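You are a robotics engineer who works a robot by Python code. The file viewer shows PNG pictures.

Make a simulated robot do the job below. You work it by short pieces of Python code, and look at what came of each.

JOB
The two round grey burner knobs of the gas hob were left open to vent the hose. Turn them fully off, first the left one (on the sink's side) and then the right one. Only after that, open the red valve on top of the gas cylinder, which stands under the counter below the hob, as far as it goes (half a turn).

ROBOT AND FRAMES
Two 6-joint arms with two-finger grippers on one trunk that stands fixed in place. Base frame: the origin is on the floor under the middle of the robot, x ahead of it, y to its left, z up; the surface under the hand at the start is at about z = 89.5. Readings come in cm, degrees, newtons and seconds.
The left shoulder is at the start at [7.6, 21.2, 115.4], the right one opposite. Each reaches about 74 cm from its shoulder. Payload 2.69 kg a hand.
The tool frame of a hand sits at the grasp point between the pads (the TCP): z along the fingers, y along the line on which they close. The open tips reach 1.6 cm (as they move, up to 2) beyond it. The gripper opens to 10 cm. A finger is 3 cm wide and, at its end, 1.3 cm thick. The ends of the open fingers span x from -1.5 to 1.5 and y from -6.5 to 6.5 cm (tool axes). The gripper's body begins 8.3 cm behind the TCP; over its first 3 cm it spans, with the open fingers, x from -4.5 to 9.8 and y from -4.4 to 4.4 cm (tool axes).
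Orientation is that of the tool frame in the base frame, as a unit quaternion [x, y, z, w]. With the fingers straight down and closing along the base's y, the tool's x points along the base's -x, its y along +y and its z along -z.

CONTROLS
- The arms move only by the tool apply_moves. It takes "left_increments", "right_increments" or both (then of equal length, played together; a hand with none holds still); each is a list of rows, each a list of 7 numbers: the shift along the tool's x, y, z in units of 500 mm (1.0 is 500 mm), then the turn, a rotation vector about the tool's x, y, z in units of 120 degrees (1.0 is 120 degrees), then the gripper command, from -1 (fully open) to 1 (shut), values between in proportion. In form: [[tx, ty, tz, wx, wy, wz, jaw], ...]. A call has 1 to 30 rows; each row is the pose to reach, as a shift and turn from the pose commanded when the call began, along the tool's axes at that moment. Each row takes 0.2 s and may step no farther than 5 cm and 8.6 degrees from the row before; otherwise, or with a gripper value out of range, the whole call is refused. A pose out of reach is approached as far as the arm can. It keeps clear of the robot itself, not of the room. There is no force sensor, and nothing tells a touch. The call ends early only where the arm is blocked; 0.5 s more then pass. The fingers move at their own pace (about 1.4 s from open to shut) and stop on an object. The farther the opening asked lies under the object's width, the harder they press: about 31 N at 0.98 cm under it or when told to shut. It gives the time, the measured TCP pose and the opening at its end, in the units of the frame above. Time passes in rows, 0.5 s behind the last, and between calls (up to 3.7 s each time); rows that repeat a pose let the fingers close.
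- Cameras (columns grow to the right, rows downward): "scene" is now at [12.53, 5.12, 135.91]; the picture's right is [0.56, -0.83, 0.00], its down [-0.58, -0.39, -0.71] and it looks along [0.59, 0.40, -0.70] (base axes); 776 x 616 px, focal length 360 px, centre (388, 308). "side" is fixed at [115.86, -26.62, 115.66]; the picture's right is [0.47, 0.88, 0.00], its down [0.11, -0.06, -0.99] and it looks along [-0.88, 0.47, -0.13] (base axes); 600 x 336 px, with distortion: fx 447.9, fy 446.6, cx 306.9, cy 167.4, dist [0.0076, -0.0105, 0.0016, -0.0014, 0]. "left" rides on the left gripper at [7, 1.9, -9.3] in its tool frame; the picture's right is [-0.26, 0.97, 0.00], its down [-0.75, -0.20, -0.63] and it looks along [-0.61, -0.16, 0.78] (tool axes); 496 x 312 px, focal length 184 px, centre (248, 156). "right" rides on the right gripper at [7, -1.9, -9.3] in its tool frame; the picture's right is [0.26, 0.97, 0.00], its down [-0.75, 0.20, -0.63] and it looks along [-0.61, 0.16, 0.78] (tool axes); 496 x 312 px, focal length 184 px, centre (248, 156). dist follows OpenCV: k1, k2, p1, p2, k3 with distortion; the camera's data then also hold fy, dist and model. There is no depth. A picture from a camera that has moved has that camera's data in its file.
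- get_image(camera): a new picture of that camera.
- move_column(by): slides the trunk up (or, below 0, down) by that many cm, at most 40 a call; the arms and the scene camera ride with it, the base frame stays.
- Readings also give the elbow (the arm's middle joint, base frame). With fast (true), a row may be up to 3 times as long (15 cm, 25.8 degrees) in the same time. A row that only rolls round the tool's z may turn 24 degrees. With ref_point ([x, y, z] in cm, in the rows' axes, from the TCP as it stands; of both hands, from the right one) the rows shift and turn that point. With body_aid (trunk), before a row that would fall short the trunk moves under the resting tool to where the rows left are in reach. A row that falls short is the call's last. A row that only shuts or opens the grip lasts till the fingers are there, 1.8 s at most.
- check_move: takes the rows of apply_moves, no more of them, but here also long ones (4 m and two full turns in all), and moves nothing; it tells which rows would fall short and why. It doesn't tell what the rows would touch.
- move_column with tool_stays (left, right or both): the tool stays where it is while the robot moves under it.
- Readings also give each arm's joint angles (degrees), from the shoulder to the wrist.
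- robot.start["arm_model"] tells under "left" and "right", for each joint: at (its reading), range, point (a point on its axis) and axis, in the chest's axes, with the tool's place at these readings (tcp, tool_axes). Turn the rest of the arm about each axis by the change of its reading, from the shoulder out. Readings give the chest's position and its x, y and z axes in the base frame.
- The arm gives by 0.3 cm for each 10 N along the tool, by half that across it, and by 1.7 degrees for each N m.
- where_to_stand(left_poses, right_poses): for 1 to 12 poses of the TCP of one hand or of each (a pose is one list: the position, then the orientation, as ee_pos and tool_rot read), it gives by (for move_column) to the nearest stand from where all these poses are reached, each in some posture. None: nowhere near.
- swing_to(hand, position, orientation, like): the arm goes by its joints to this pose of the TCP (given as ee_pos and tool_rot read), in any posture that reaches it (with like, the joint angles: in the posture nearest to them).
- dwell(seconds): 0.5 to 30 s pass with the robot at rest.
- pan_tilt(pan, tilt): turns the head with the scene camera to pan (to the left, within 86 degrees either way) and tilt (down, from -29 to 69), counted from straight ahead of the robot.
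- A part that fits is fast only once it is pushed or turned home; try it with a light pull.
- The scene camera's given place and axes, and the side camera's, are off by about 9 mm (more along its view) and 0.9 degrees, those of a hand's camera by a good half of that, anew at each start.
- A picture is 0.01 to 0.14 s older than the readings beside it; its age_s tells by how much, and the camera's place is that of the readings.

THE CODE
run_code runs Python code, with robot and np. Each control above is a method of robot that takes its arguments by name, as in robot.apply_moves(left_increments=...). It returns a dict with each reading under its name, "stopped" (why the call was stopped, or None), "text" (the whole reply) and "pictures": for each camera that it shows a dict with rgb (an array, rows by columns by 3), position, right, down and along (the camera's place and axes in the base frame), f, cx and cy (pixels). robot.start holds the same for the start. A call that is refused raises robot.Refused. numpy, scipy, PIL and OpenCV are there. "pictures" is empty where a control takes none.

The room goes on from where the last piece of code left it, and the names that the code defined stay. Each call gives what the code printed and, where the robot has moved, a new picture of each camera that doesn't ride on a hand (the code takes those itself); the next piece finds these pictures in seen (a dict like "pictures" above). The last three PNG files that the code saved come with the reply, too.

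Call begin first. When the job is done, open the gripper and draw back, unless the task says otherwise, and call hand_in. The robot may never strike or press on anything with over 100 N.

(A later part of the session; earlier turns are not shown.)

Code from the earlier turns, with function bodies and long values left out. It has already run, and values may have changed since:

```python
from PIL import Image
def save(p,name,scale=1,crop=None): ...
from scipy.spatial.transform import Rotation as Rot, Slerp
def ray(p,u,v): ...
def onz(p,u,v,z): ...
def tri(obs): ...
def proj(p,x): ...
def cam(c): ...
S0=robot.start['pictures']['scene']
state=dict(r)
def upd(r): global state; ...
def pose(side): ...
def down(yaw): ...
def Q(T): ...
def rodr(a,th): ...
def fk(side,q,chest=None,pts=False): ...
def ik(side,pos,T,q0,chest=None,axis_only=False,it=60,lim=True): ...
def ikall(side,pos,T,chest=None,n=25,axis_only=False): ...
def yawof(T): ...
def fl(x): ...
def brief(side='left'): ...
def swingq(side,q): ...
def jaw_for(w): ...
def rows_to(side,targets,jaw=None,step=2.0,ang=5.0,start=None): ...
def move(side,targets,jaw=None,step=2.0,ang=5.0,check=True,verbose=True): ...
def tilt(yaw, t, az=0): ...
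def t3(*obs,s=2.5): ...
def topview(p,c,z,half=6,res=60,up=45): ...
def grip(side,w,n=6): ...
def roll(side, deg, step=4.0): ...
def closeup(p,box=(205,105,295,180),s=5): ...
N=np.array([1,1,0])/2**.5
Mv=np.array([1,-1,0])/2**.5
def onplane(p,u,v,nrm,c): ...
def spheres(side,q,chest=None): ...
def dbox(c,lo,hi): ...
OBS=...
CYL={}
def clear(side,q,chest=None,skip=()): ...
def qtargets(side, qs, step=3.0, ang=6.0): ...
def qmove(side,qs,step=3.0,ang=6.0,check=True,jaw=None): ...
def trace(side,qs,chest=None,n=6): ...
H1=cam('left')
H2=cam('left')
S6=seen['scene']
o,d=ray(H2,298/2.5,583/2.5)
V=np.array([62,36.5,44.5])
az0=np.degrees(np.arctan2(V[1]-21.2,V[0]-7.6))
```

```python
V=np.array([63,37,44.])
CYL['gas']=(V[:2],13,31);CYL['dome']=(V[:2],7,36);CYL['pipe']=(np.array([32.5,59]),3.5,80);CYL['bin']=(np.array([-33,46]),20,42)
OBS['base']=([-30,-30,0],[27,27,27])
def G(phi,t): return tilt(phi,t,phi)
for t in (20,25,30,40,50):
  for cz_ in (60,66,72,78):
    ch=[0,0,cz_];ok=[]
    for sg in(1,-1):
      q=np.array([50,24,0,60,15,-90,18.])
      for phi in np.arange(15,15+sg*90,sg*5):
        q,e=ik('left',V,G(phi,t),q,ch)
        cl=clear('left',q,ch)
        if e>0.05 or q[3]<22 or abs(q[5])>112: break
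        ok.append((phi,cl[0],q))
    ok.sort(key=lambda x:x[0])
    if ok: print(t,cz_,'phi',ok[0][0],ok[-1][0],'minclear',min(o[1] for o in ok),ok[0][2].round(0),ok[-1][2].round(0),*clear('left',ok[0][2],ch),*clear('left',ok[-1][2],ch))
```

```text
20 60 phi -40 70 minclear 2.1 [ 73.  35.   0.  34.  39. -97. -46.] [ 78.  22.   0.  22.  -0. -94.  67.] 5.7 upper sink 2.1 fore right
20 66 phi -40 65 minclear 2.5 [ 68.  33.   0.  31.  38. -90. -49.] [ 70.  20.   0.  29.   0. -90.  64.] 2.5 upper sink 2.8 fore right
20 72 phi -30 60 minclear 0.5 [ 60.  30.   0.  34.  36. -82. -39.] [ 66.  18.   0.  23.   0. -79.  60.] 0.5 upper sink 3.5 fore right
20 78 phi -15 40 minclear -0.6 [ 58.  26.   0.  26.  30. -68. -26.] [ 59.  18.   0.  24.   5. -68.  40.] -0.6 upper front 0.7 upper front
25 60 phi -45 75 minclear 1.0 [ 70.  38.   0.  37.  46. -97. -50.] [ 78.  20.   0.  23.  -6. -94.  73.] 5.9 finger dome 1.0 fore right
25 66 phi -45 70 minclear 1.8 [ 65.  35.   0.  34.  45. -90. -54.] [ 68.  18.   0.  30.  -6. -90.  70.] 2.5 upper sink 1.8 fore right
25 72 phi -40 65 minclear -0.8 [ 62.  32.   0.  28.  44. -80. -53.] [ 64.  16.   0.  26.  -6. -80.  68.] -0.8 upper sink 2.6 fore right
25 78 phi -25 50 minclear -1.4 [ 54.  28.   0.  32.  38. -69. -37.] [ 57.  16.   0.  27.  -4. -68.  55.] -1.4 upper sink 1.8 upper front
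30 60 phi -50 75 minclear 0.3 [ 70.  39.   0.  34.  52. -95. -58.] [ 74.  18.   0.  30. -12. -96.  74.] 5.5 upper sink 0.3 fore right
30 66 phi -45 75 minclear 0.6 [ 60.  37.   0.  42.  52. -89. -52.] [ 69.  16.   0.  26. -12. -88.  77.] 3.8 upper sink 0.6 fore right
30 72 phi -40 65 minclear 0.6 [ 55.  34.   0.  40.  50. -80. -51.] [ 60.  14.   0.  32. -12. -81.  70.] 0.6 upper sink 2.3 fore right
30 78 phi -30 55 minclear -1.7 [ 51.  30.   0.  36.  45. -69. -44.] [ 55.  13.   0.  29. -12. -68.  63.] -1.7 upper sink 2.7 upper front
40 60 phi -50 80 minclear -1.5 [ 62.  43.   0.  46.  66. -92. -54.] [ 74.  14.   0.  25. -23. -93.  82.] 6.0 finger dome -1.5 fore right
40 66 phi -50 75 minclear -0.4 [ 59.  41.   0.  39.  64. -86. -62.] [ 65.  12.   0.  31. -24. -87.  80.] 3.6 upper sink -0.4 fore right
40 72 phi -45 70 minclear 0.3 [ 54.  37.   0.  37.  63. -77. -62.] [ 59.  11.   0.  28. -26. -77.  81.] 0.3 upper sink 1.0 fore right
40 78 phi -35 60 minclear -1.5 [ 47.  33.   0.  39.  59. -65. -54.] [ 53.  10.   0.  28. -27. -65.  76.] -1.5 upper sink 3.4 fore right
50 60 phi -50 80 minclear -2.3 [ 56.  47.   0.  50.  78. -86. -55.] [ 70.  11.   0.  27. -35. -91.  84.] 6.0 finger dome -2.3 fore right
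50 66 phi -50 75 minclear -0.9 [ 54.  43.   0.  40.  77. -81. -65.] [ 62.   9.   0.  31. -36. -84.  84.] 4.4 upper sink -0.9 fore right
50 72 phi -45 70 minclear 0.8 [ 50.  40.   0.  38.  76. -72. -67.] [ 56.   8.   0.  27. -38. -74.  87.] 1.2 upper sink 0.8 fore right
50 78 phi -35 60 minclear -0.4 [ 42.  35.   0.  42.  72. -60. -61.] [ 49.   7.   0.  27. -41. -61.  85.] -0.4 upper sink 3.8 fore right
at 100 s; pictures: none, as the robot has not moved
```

```python
r=upd(robot.move_column(by=-9));brief();brief('right')
r=upd(robot.pan_tilt(pan=-65,tilt=60));E1=cam('scene');save(E1,'a.png',1.3)
qs=[[-30,10,0,138,0,-70,25]]
for cz_ in(80,):
    trace('left',[state['left_joint angles']]+qs,[0,0,cz_],n=4)
```

```text
t 101.7 stop None left [ 5.91 34.78 47.04] z [-0.04  0.17 -0.98] yaw 54.2 open 6.02 q [-53.3, 6.8, 0.0, 140.5, 0.6, -90.2, 45.9] elb [-15.82, 21.35, 69.3] chest 88.43
t 101.7 stop None right [ 34.4  -18.76 143.15] z [ 0.99  0.1  -0.06] yaw -36.6 open 9.96 q [163.5, 29.1, 0.0, 21.4, 9.5, -98.0, 9.7] elb [12.8, -17.78, 119.94] chest 88.43
[-46.   8.   0. 139.   0. -83.  39.] tcp [14. 35. 39.] z [ 0.2  0.2 -1. ] elb [-13.  23.  58.] wr [10. 31. 59.] 12.5 finger base
[-38.   9.   0. 139.   0. -77.  32.] tcp [22. 36. 41.] z [ 0.4  0.2 -0.9] elb [-9. 24. 56.] wr [14. 32. 59.] 11.4 wrist sink
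[-30.  10.   0. 138.   0. -70.  25.] tcp [30. 35. 45.] z [ 0.6  0.2 -0.8] elb [-6. 25. 54.] wr [17. 32. 60.] 9.0 wrist sink
at 104 s; pictures: scene, side, a.png
```

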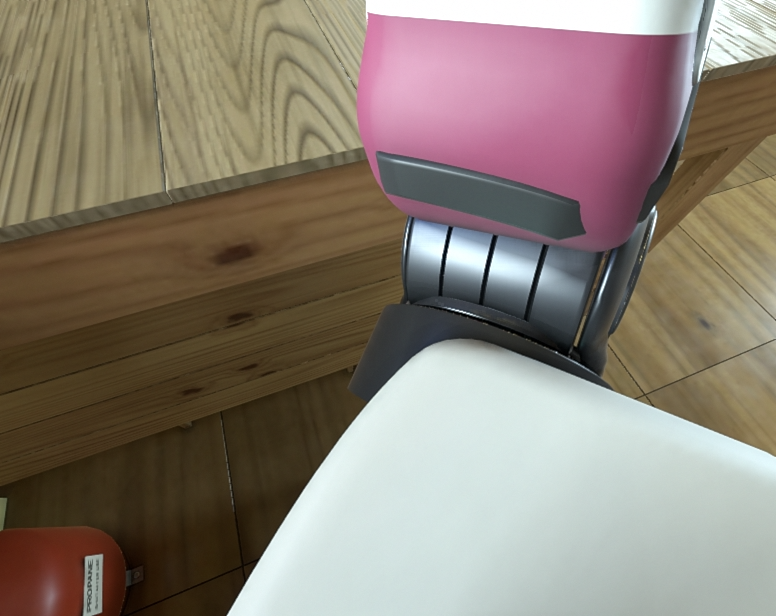

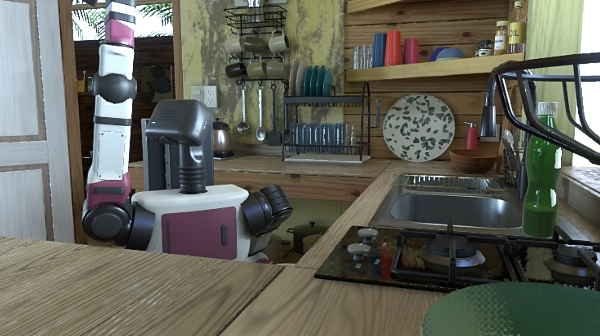

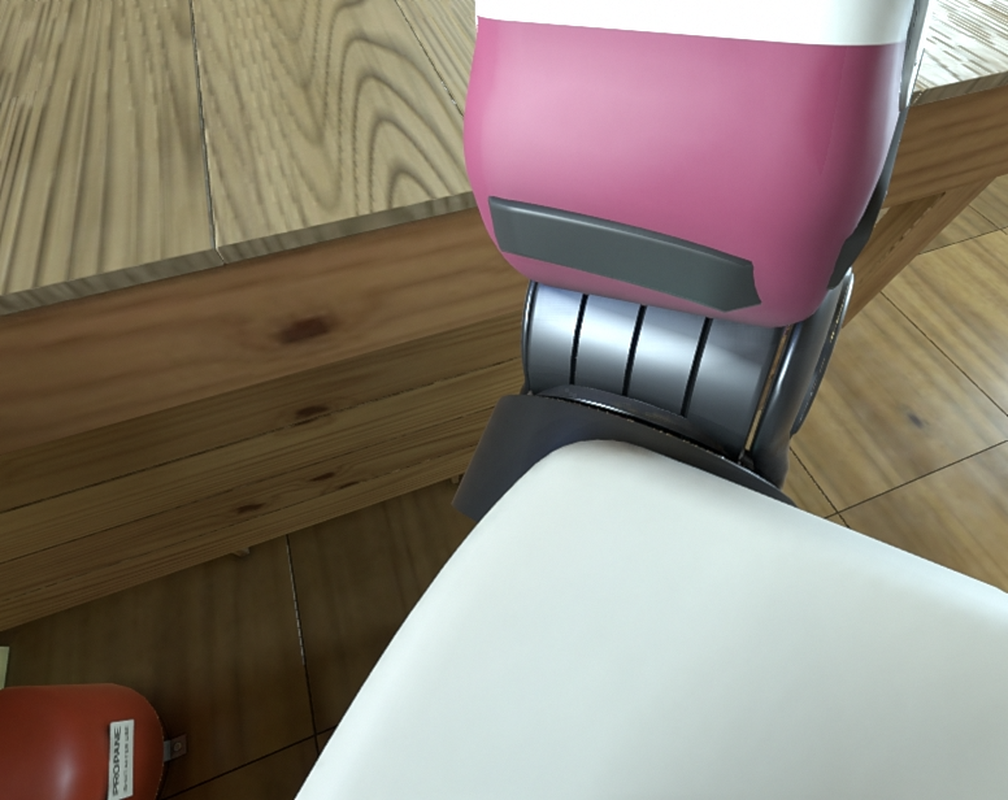

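```python
r=upd(robot.move_column(by=-8));brief();brief('right')
r=upd(robot.pan_tilt(pan=35,tilt=40))
r=qmove('left',[[-30,10,0,138,0,-70,25]],step=2)
H3=cam('left');save(H3,'l.png',2.5)
```

```text
t 105.4 stop None left [ 5.8  34.79 39.06] z [-0.04  0.17 -0.98] yaw 54.2 open 6.02 q [-53.3, 6.8, 0.0, 140.5, 0.7, -90.2, 46.0] elb [-15.38, 21.58, 61.19] chest 80.3
t 105.4 stop None right [ 34.3  -18.62 135.16] z [ 0.99  0.1  -0.06] yaw -36.5 open 9.96 q [163.9, 29.1, 0.0, 20.6, 9.4, -97.7, 9.7] elb [12.72, -17.75, 111.97] chest 80.3
check: every row is in reach
t 110.4 stop None left [29.62 35.35 44.83] z [ 0.61  0.19 -0.77] yaw 27.0 open 6.02 q [-29.5, 9.4, 0.0, 137.9, -0.5, -70.5, 24.5] elb [-5.6, 24.97, 54.75] chest 80.3
at 110 s; pictures: scene, side, l.png
```

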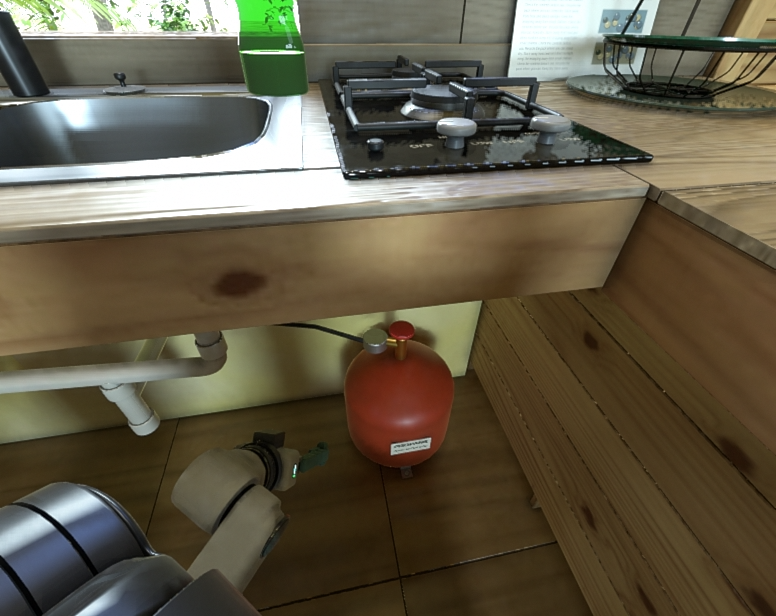

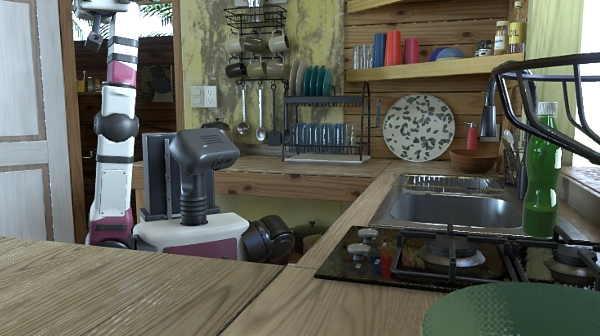

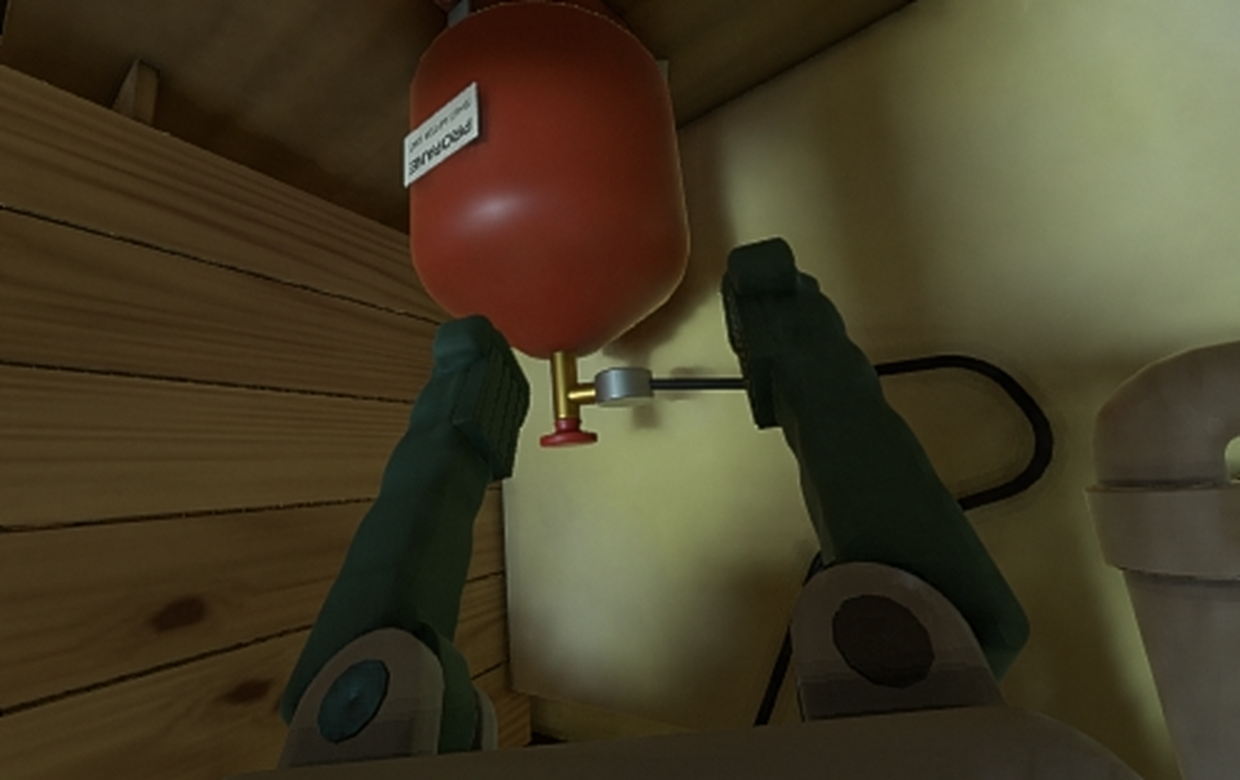

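```python
S7=seen['scene']
save(S7,'a.png',8,(340,305,450,385))
save(H3,'b.png',10,(200,125,290,195))
print('valve',tri([(H1,308/2.5,548/2.5),(H2,268/2.5,661/2.5),(H3,568/2.5,439/2.5),(S7,401.5,329)]))
print('valve hand only',tri([(H1,308/2.5,548/2.5),(H2,268/2.5,661/2.5),(H3,568/2.5,439/2.5)]))
print('reg',tri([(H3,623/2.5,385/2.5),(S7,375,341)]))
print('pipe collar',tri([(H1,606/2.5,522/2.5),(H2,629/2.5,652/2.5),(S7,210,345)]))
print('wall', onz(S7,440,378,0)@N, onz(S7,200,415,0)@N,'right wall low edge', onz(S7,540,505,0)@Mv)
```

```text
valve (array([64.94, 37.38, 43.14]), array([0.34, 0.16, 0.47, 0.79]))
valve hand only (array([65.22, 37.19, 42.91]), array([0.15, 0.31, 0.17]))
reg (array([62.08, 43.16, 38.38]), array([0.68, 0.68]))
pipe collar (array([32.59, 59.37, 52.05]), array([0.66, 0.35, 0.99]))
wall 90.49039047342464 89.43358200270244 right wall low edge 51.88286568981738
at 110 s; pictures: a.png, b.png
```

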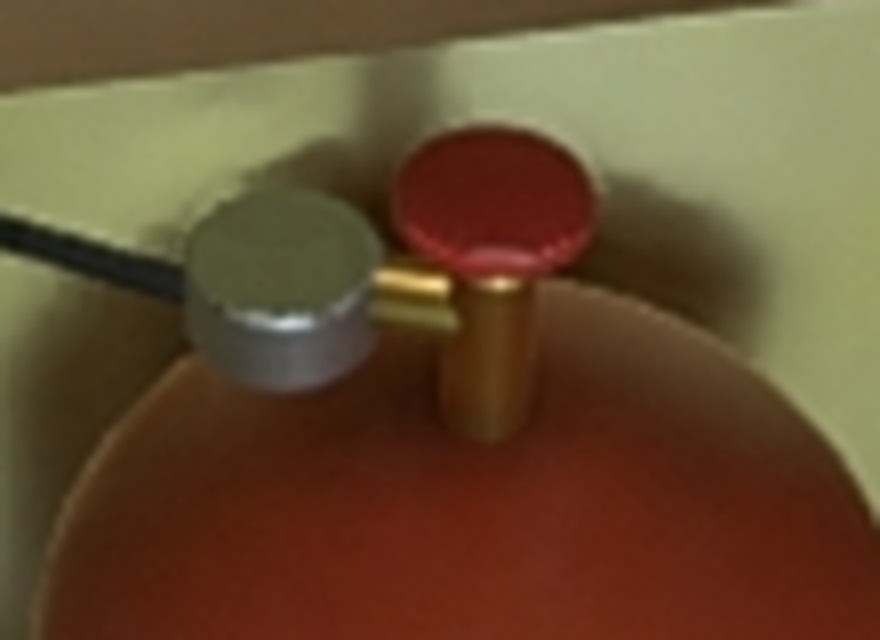

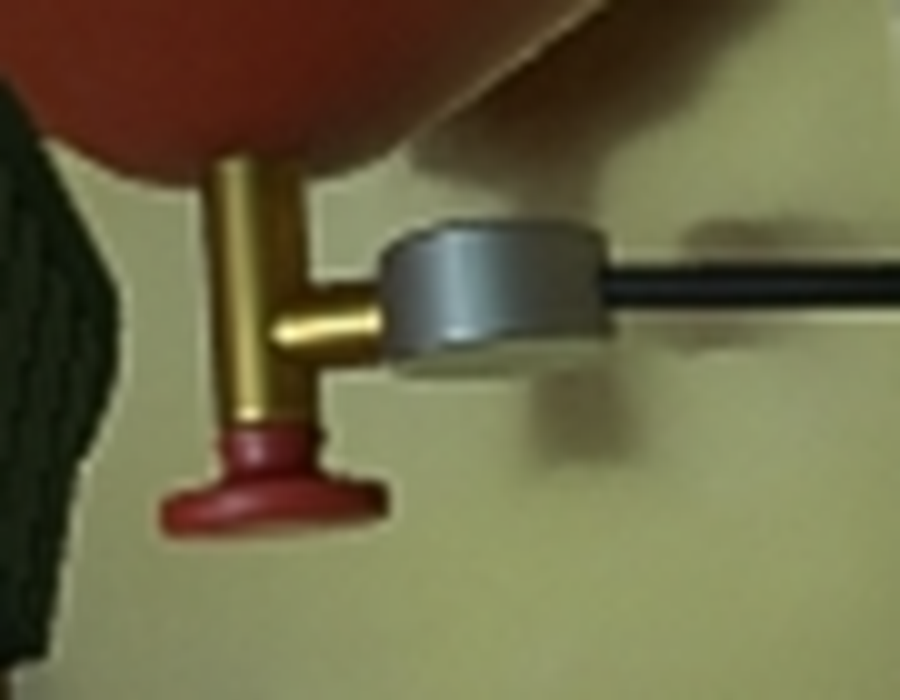

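```python
V=np.array([65,37.3,43.]);CYL['gas']=(V[:2],14,29);CYL['dome']=(V[:2],7,35)
OBS['right']=([-40,32.6,77],[110,100,89.5]);OBS['rwall']=([-40,45,0],[110,100,89.5]);OBS['back']=([88,-200,0],[110,100,89.5])
def follow(side,targets,chest=None,n=4,q=None,verbose=True,skip=('shoulder',)):
    q=np.array(state[side+'_joint angles'] if q is None else q,float);pa,Ta=fk(side,q,chest);worst=(99,)
    for pb,Tb in targets:
        pb=np.array(pb,float);rv=Rot.from_matrix(Ta.T@Tb).as_rotvec()
        for i in range(1,n+1):
            q,e=ik(side,pa+(pb-pa)*i/n,Ta@Rot.from_rotvec(rv*i/n).as_matrix(),q,chest);cl=clear(side,q,chest,skip)
            if verbose:print(q.round(0),round(e,2),*cl)
        pa,Ta=pb,Tb
    return q
tg=[([42,36,46],G(16,55))]
q=follow('left',tg)
for cz_ in(76,72,68,64,60):
    q,e=ik('left',np.array(tg[0][0]),tg[0][1],q,[0,0,cz_]);print(cz_,q.round(0),round(e,2),*clear('left',q,[0,0,cz_]),*clear('right',state['right_joint angles'],[0,0,cz_]))
for t in (25,30,35,40,50):
  for cz_ in (56,62,68):
    ch=[0,0,cz_];ok=[]
    for sg in(1,-1):
      q=np.array([50,24,0,60,15,-90,18.])
      for phi in np.arange(15,15+sg*90,sg*2.5):
        q,e=ik('left',V,G(phi,t),q,ch)
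        cl=clear('left',q,ch,('finger',))
        if e>0.05 or q[3]<22 or abs(q[5])>112: break
        ok.append((phi,cl[0],q))
    ok.sort(key=lambda x:x[0])
    if ok: print(t,cz_,'phi',ok[0][0],ok[-1][0],'minclear',min(o[1] for o in ok),ok[0][2].round(0),ok[-1][2].round(0),*clear('left',ok[0][2],ch),*clear('left',ok[-1][2],ch))
```

```text
[-25.   9.   0. 134.  -2. -67.  23.] 0.0 8.1 wrist sink
[-21.   9.   0. 130.  -4. -63.  22.] 0.0 7.7 wrist sink
[-17.   9.   0. 125.  -6. -59.  21.] 0.0 7.5 wrist sink
[-13.   9.   0. 119.  -7. -54.  20.] 0.0 7.5 wrist sink
76 [-11.  12.   0. 128.  -5. -65.  21.] 0.0 7.5 wrist sink 4.5 shoulder right
72 [ -8.  16.   0. 135.  -3. -75.  23.] 0.0 7.5 wrist sink 4.6 shoulder right
68 [ -3.  22.   0. 141.   0. -86.  27.] 0.0 7.5 wrist sink 4.9 upper right
64 [  2.  29.   0. 144.   5. -96.  33.] 1.65 7.2 upper base 4.9 upper right
60 [   6.   40.    0.  144.   14. -103.   43.] 4.74 8.2 wrist sink 4.9 upper right
25 56 phi -32.5 57.5 minclear 6.8 [ 79.  36.   0.  24.  38. -91. -43.] [ 79.  22.   0.  26.  -2. -92.  54.] 5.9 finger dome 5.9 finger dome
25 62 phi -32.5 57.5 minclear 4.7 [ 71.  34.   0.  29.  40. -86. -42.] [ 73.  20.   0.  27.  -3. -86.  57.] 4.7 upper sink 5.9 finger dome
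25 68 phi -27.5 52.5 minclear 2.1 [ 65.  32.   0.  30.  38. -79. -38.] [ 67.  19.   0.  27.  -2. -78.  54.] 2.1 upper sink 5.9 finger dome
30 56 phi -37.5 65.0 minclear 8.2 [ 74.  39.   0.  33.  46. -92. -45.] [ 79.  20.   0.  24.  -9. -90.  63.] 5.9 finger dome 5.9 finger dome
30 62 phi -37.5 65.0 minclear 5.3 [ 67.  37.   0.  34.  47. -86. -47.] [ 73.  18.   0.  23. -10. -84.  66.] 5.3 upper sink 5.9 finger dome
30 68 phi -35.0 60.0 minclear 1.3 [ 65.  34.   0.  27.  46. -77. -50.] [ 67.  16.   0.  24. -10. -77.  64.] 1.3 upper sink 5.9 finger dome
35 56 phi -42.5 67.5 minclear 7.8 [ 74.  41.   0.  31.  53. -91. -52.] [ 77.  18.   0.  28. -15. -91.  67.] 6.0 finger dome 6.0 finger dome
35 62 phi -42.5 67.5 minclear 4.3 [ 69.  38.   0.  29.  54. -84. -56.] [ 71.  16.   0.  26. -16. -84.  70.] 4.3 upper sink 6.0 finger dome
35 68 phi -37.5 62.5 minclear 2.2 [ 60.  36.   0.  34.  53. -77. -52.] [ 64.  14.   0.  27. -16. -77.  69.] 2.2 upper sink 6.0 finger dome
40 56 phi -45.0 70.0 minclear 8.3 [ 71.  42.   0.  33.  60. -90. -55.] [ 75.  16.   0.  28. -21. -90.  71.] 6.0 finger dome 6.0 finger dome
40 62 phi -45.0 70.0 minclear 3.6 [ 70.  40.   0.  24.  60. -82. -63.] [ 70.  14.   0.  25. -22. -83.  75.] 3.6 upper sink 6.0 finger dome
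40 68 phi -40.0 65.0 minclear 2.3 [ 59.  37.   0.  33.  60. -75. -57.] [ 64.  13.   0.  26. -23. -75.  74.] 2.3 upper sink 6.0 finger dome
50 56 phi -47.5 72.5 minclear 7.3 [ 66.  46.   0.  36.  73. -86. -59.] [ 72.  13.   0.  29. -33. -88.  76.] 6.0 finger dome 6.0 finger dome
50 62 phi -45.0 72.5 minclear 6.7 [ 58.  43.   0.  39.  73. -80. -59.] [ 69.  11.   0.  22. -35. -80.  83.] 6.0 finger dome 6.0 finger dome
50 68 phi -42.5 67.5 minclear 1.8 [ 59.  40.   0.  27.  73. -72. -69.] [ 62.  10.   0.  22. -36. -72.  84.] 1.8 upper sink 6.0 finger dome
at 110 s; pictures: none, as the robot has not moved
```

```python
tg=[([51,36,48],G(16,55))]
q=follow('left',tg)
for cz_ in(76,72,68,64,62):
    q,e=ik('left',np.array(tg[0][0]),tg[0][1],q,[0,0,cz_]);print(cz_,q.round(0),round(e,2),*clear('left',q,[0,0,cz_]))
r=move('left',tg,step=1.5,ang=3)
H4=cam('left')
r=upd(robot.move_column(by=-9,tool_stays='left'));brief();brief('right')
```

```text
[-20.  10.   0. 132.  -3. -70.  24.] 0.0 6.7 wrist sink
[-12.  11.   0. 125.  -4. -68.  24.] 0.0 5.2 wrist sink
[ -4.  11.   0. 116.  -6. -64.  23.] 0.0 4.6 wrist sink
[  4.  12.   0. 106.  -7. -58.  23.] 0.0 5.7 wrist sink
76 [  7.  15.   0. 114.  -4. -68.  23.] 0.0 5.7 wrist sink
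72 [ 10.  18.   0. 119.  -2. -77.  24.] 0.0 5.7 wrist sink
68 [ 14.  22.   0. 124.   1. -86.  26.] 0.0 5.7 wrist sink
64 [ 19.  27.   0. 128.   6. -95.  29.] 0.0 5.7 wrist sink
62 [ 22.  29.   0. 129.   8. -99.  31.] 0.0 5.7 wrist sink
check: every row is in reach
t 113.9 stop None left [51.2  36.   48.06] z [ 0.79  0.22 -0.58] yaw 16.1 open 6.02 q [4.6, 12.5, 0.0, 105.8, -6.5, -58.2, 23.1] elb [12.31, 27.48, 52.44] chest 80.3
t 115.9 stop None left [51.31 35.88 48.12] z [ 0.79  0.22 -0.57] yaw 16.0 open 6.02 q [11.1, 19.0, 0.0, 120.2, -0.9, -79.2, 24.6] elb [15.54, 30.42, 45.04] chest 71.4
t 115.9 stop None right [ 34.49 -18.84 126.23] z [ 0.99  0.1  -0.06] yaw -37.9 open 9.96 q [164.0, 29.1, 0.0, 20.4, 9.4, -97.5, 9.7] elb [12.74, -17.45, 103.36] chest 71.4
at 116 s; pictures: scene, side
```

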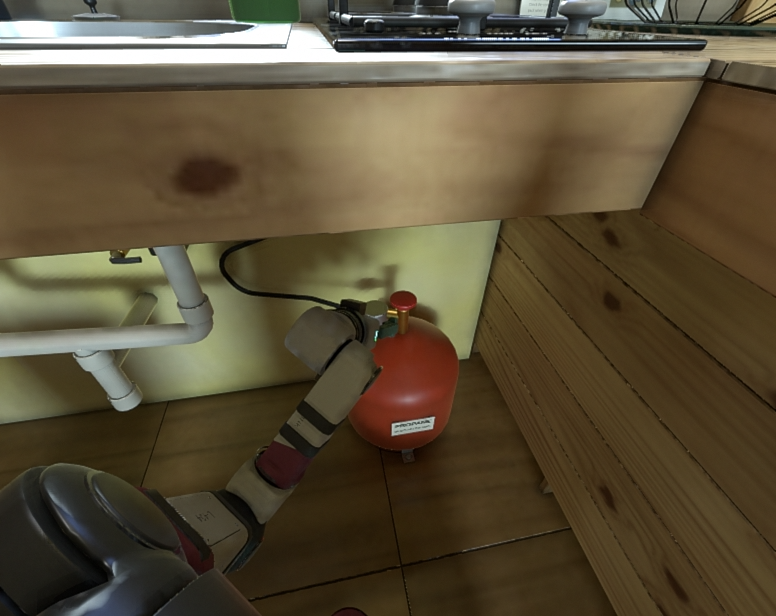

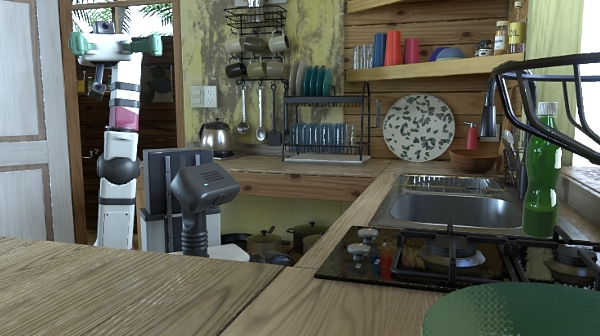

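```python
r=upd(robot.move_column(by=-9,tool_stays='left'));brief();brief('right')
r=upd(robot.pan_tilt(pan=33,tilt=30))
H5=cam('left');save(H5,'l.png',2.5)
```

```text
t 117.9 stop None left [51.3  35.88 48.12] z [ 0.79  0.22 -0.57] yaw 16.0 open 6.02 q [21.8, 29.0, 0.0, 128.9, 8.0, -98.2, 30.3] elb [20.72, 33.87, 40.23] chest 62.46
t 117.9 stop None right [ 34.36 -18.83 117.25] z [ 0.99  0.1  -0.06] yaw -37.9 open 9.96 q [164.0, 29.1, 0.0, 20.3, 9.4, -97.4, 9.7] elb [12.5, -17.36, 94.05] chest 62.46
at 119 s; pictures: scene, side, l.png
```

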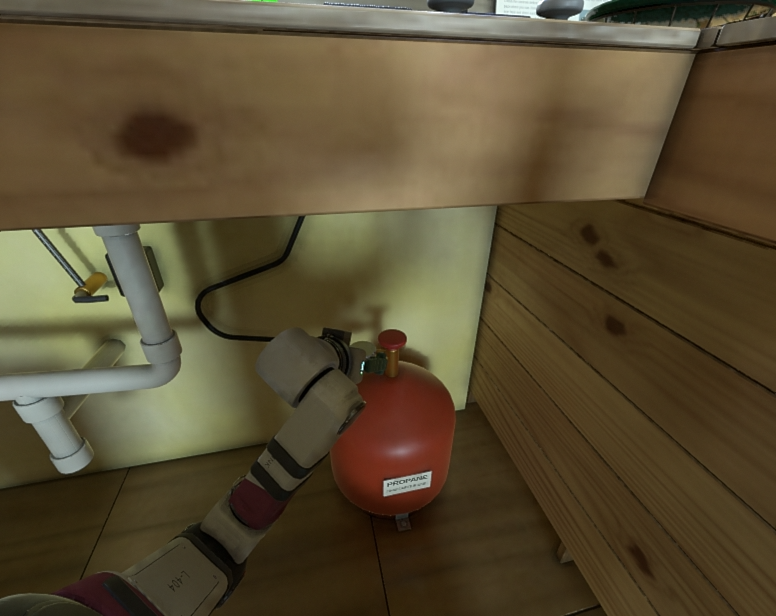

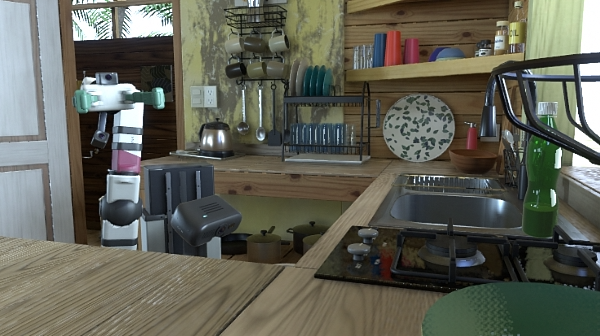

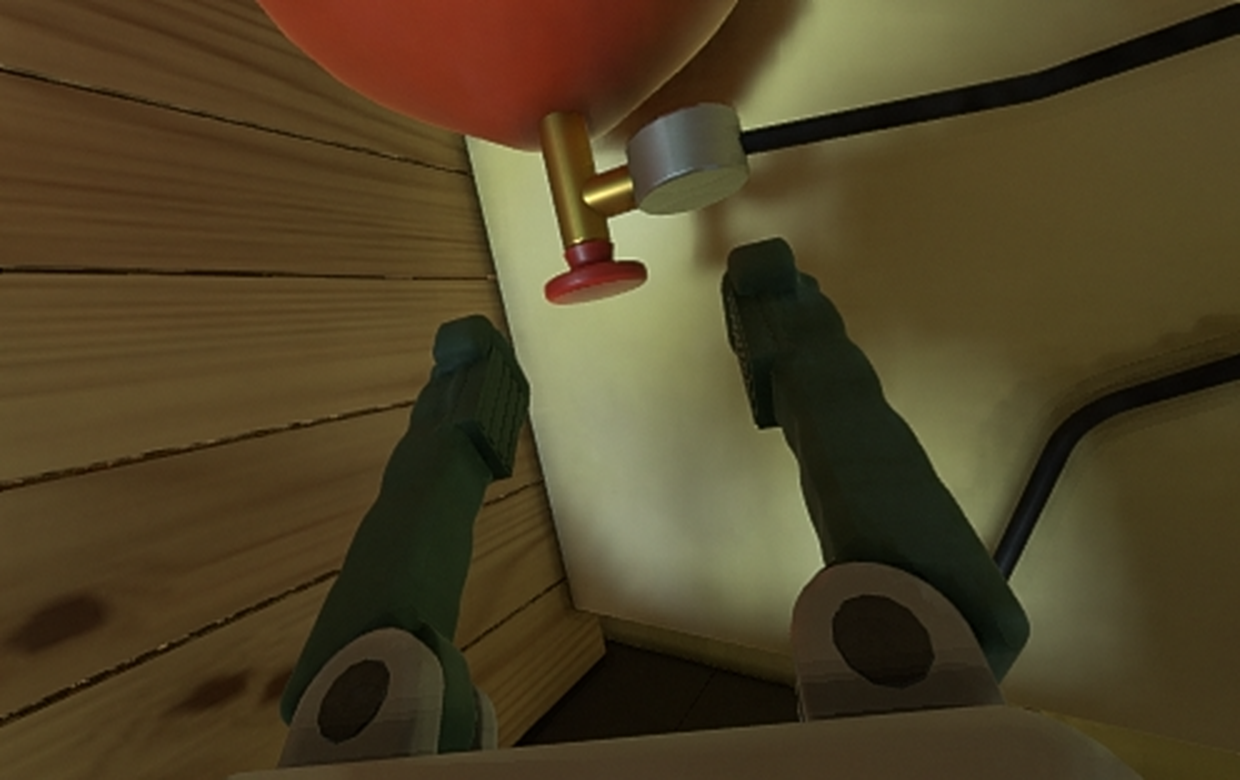

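```python
print(t3((H1,308,548),(H2,268,661),(H3,568,439),(H5,596,283)))
Ph=V+[-0.5,0,6.5]
q=follow('left',[(Ph,G(15,35)),(Ph,G(48,35)),(Ph,G(-22,35))],n=3)
r=move('left',[(Ph,G(15,35))],jaw=jaw_for(8.5),step=1.2,ang=3);J1=cam('left');save(J1,'j1.png',2.5)
```

```text
(array([65.15, 37.2 , 42.95]), array([0.16, 0.28, 0.21, 0.09]))
[  32.   30.    0.  115.   13. -100.   29.] 0.0 5.7 wrist sink
[  43.   30.    0.   98.   17. -100.   25.] 0.0 7.1 wrist front
[ 56.  29.   0.  74.  17. -97.  19.] 0.0 5.2 wrist front
[ 58.  26.   0.  71.   8. -98.  28.] 0.0 5.2 wrist front
[ 60.  23.   0.  65.  -0. -98.  37.] 0.0 5.2 wrist front
[ 64.  21.   0.  57.  -7. -98.  46.] 0.0 5.2 wrist front
[ 57.  26.   0.  71.   9. -97.  27.] 0.0 5.2 wrist front
[ 55.  34.   0.  75.  29. -95.   8.] 0.0 5.2 wrist front
[ 57.  40.   0.  66.  47. -93. -17.] 0.0 4.8 fore front
check: every row is in reach
t 121.9 stop None left [64.45 37.3  49.63] z [ 0.56  0.14 -0.82] yaw 15.2 open 8.53 q [56.0, 29.4, 0.0, 74.1, 17.2, -96.7, 19.5] elb [33.52, 30.58, 51.92] chest 62.45
at 122 s; pictures: scene, side, j1.png
```

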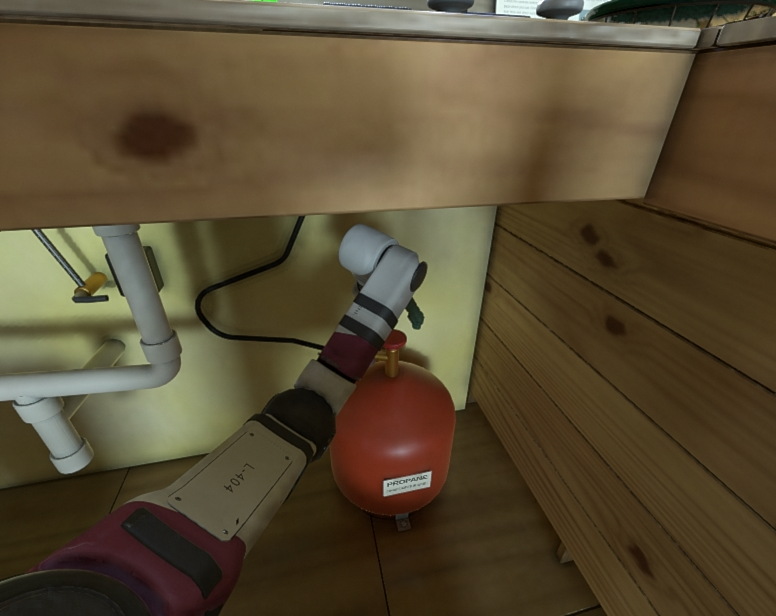

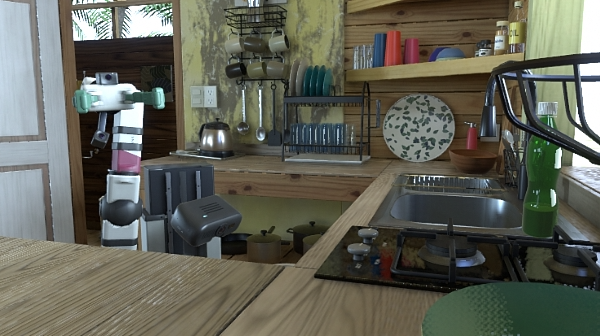

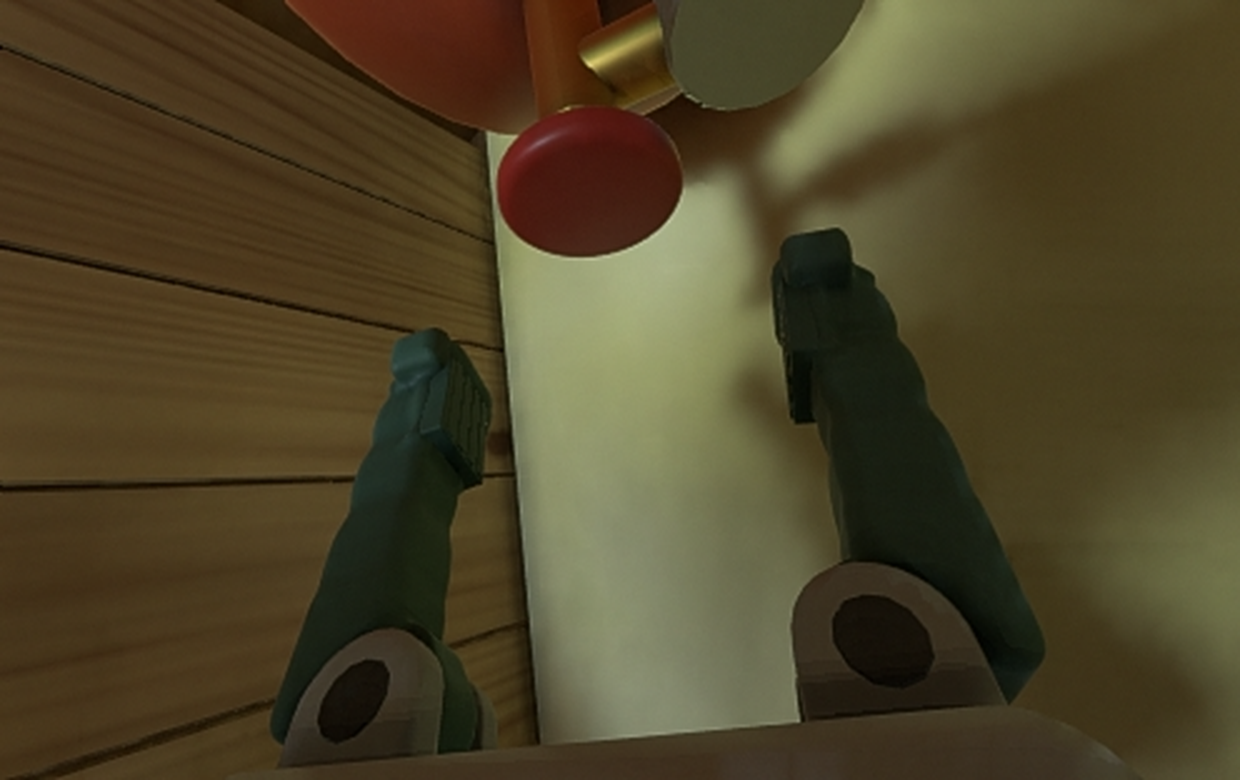

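```python
Ph=V+[0,0,5.0]
def arc(P,a,b,t,step=4.0):
    n=int(np.ceil(abs(b-a)/step));return [(np.array(P,float),G(a+(b-a)*i/n,t)) for i in range(1,n+1)]
r=move('left',[(Ph,G(15,35))]+arc(Ph,15,48,35),ang=5);J2=cam('left');save(J2,'j2.png',2)
r=move('left',arc(Ph,48,-22,35),ang=5);J3=cam('left');save(J3,'j3.png',2)
Image.fromarray(np.hstack([topview(p,V,43,6,35,up=0) for p in (J1,J2,J3)])).save('a.png')
```

```text
check: every row is in reach
t 124.1 stop None left [65.03 37.26 47.99] z [ 0.38  0.43 -0.82] yaw 47.4 open 8.53 q [63.8, 19.7, 0.0, 53.8, -7.8, -94.5, 46.9] elb [35.63, 25.14, 54.05] chest 62.46
check: every row is in reach
t 128.3 stop None left [64.99 37.26 48.  ] z [ 0.54 -0.21 -0.82] yaw -21.7 open 8.53 q [56.8, 38.6, 0.0, 64.3, 46.2, -90.5, -17.5] elb [32.57, 34.9, 54.53] chest 62.45
at 128 s; pictures: scene, side, j2.png, j3.png, a.png
```

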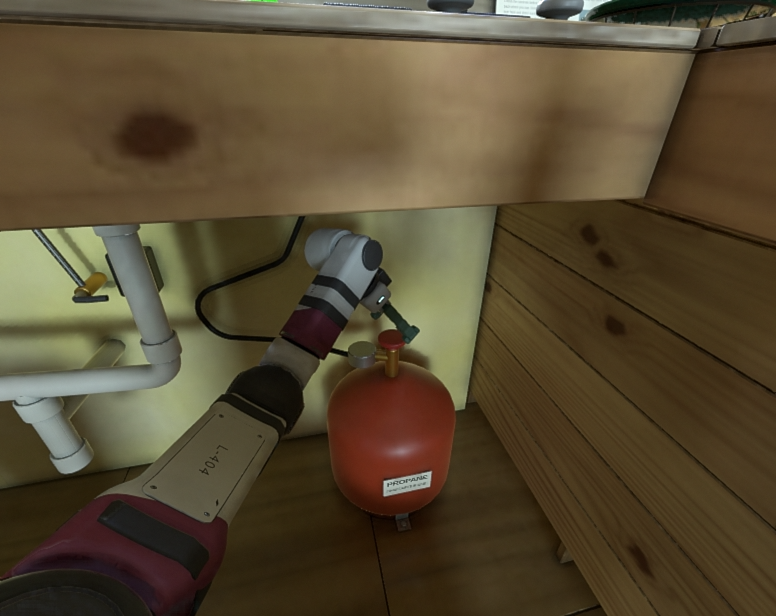

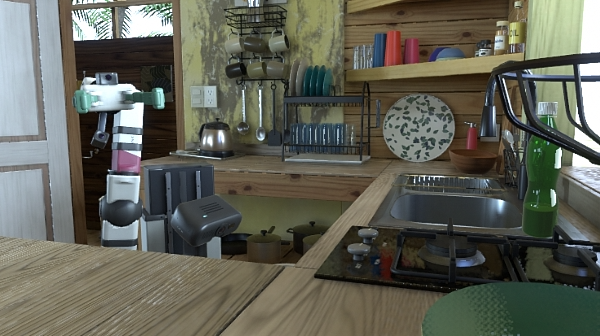

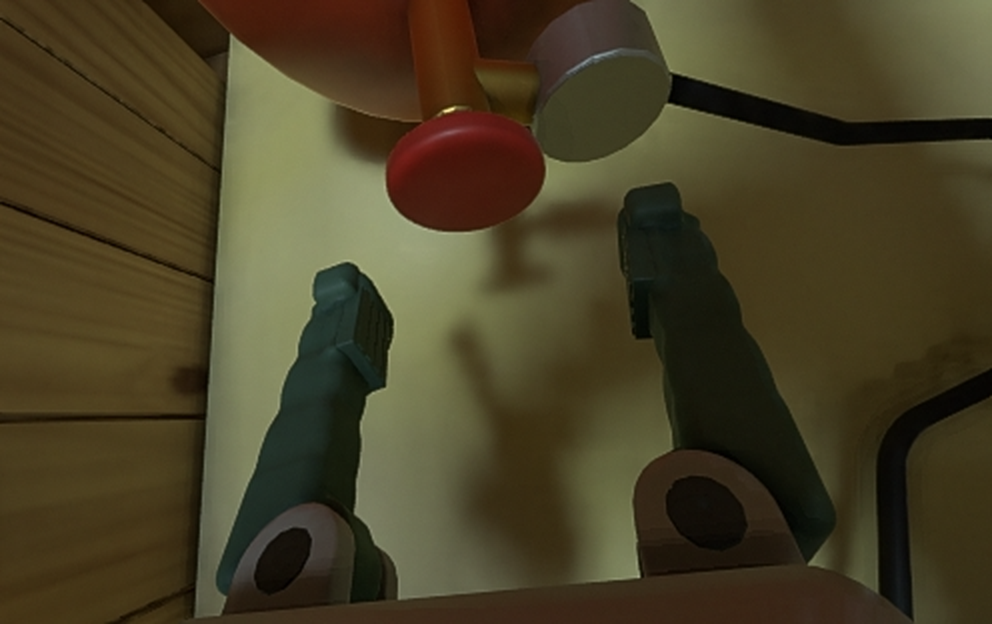

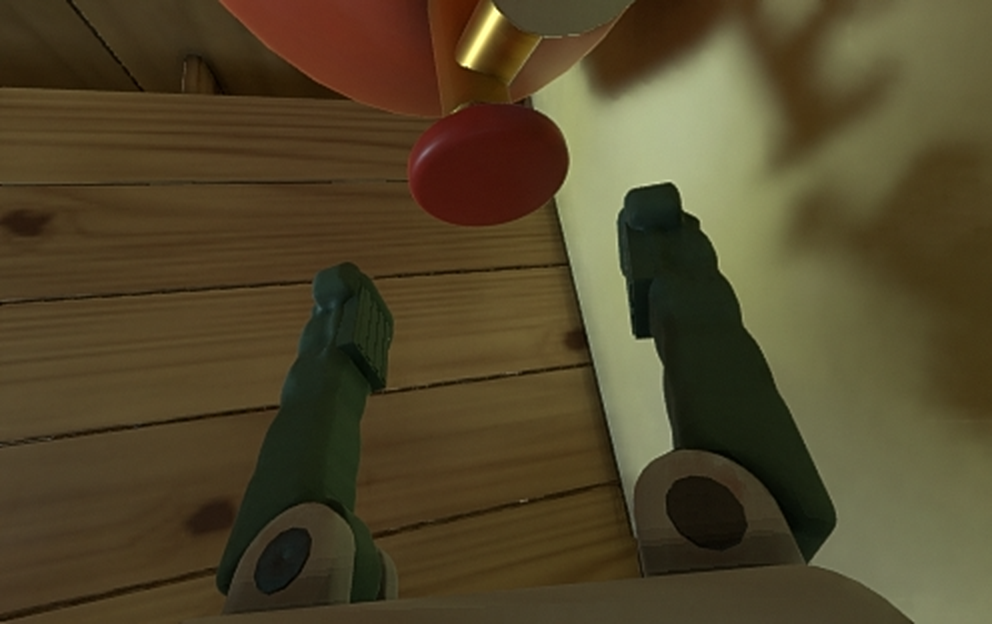

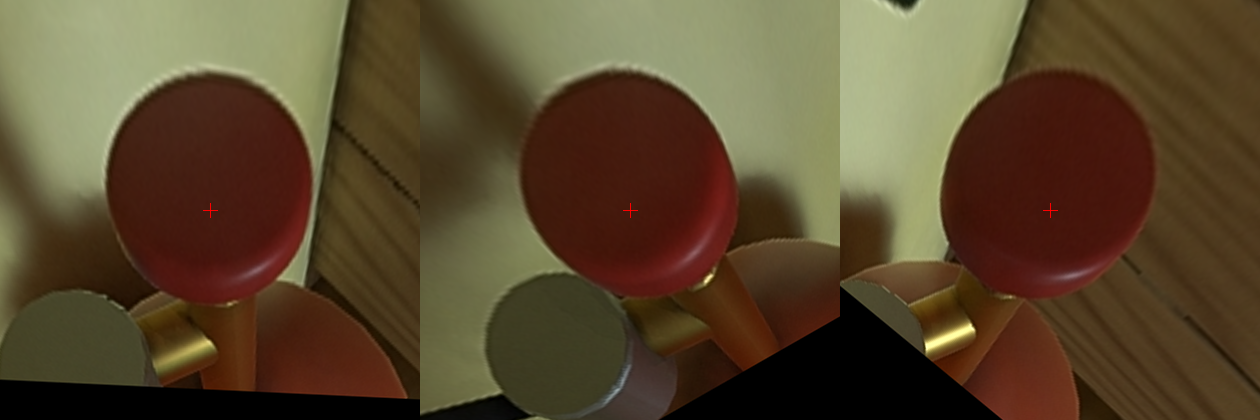

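```python
V=np.array([65.75,37.35,43.0])
S8=seen['scene']
print('reg top',tri([(J2,600/2,106/2),(H5,693/2.5,188/2.5),(H3,249.8,160.7)]))
print('wheel',tri([(J2,466/2,171/2),(J3,488/2,165/2),(J1,590/2.5,182/2.5),(H5,596/2.5,283/2.5)]))
TAU=36
def GP(phi,back=0.5,t=None):
    T=G(phi,TAU if t is None else t);return V-T[:,2]*back,T
q=follow('left',[GP(-22,5),GP(-22)],n=1)
q=follow('left',[GP(p) for p in (-35,-30,-20,0,20,40,50,55,60)],n=1,q=q)
```

```text
reg top (array([62.69, 42.75, 39.61]), array([0.16, 0.18, 0.09]))
wheel (array([65.53, 37.33, 42.64]), array([0.18, 0.2 , 0.13, 0.3 ]))
[ 50.  42.   0.  72.  51. -90. -16.] 0.0 4.9 wrist sink
[ 53.  37.   0.  61.  46. -84. -21.] 0.0 6.4 finger dome
[ 61.  38.   0.  45.  53. -84. -42.] 0.0 6.4 finger dome
[ 57.  38.   0.  53.  51. -84. -33.] 0.0 6.4 finger dome
[ 53.  36.   0.  62.  44. -83. -19.] 0.0 6.4 finger dome
[ 50.  31.   0.  70.  27. -85.   4.] 0.0 6.4 finger dome
[ 51.  25.   0.  68.  10. -87.  23.] 0.0 6.4 finger dome
[ 57.  19.   0.  58.  -5. -87.  42.] 0.0 6.4 finger dome
[ 61.  17.   0.  49. -11. -87.  52.] 0.0 6.4 finger dome
[ 63.  17.   0.  43. -13. -86.  57.] 0.0 6.4 finger dome
[ 66.  16.   0.  36. -15. -85.  63.] 0.0 6.4 finger dome
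at 128 s; pictures: none, as the robot has not moved
```

```python
V=np.array([65.65,37.35,42.9])
r=move('left',[GP(-25,5),GP(-25,2.5)],step=1,ang=3)
r=move('left',[GP(-25)],step=0.5)
grip('left',6.6,4)
K1=cam('left');save(K1,'l.png',2.5)
save(cam('scene'),'a.png',8,(335,290,445,390))
p,T=pose('left');print(GP(-25)[0],proj(K1,p+T[:,2]*.5)*2.5,proj(K1,V)*2.5)
```

```text
check: every row is in reach
t 129.9 stop None left [64.27 37.97 44.86] z [ 0.53 -0.25 -0.81] yaw -25.1 open 8.53 q [52.8, 39.5, 0.0, 63.8, 49.9, -87.3, -22.8] elb [31.43, 35.61, 53.02] chest 62.46
check: every row is in reach
t 131.2 stop None left [65.38 37.51 43.33] z [ 0.54 -0.25 -0.81] yaw -25.1 open 8.53 q [53.8, 37.4, 0.0, 59.0, 48.2, -83.6, -25.4] elb [31.96, 34.33, 52.82] chest 62.46
t 132.5 stop None left [65.41 37.51 43.18] z [ 0.54 -0.25 -0.81] yaw -25.1 open 6.59 q [53.9, 37.3, 0.0, 58.8, 48.2, -83.5, -25.5] elb [31.74, 34.55, 53.02] chest 62.45
[65.38 37.47 43.3 ] [621.05 363.16] [620.13 367.75]
at 133 s; pictures: scene, side, l.png, a.png
```

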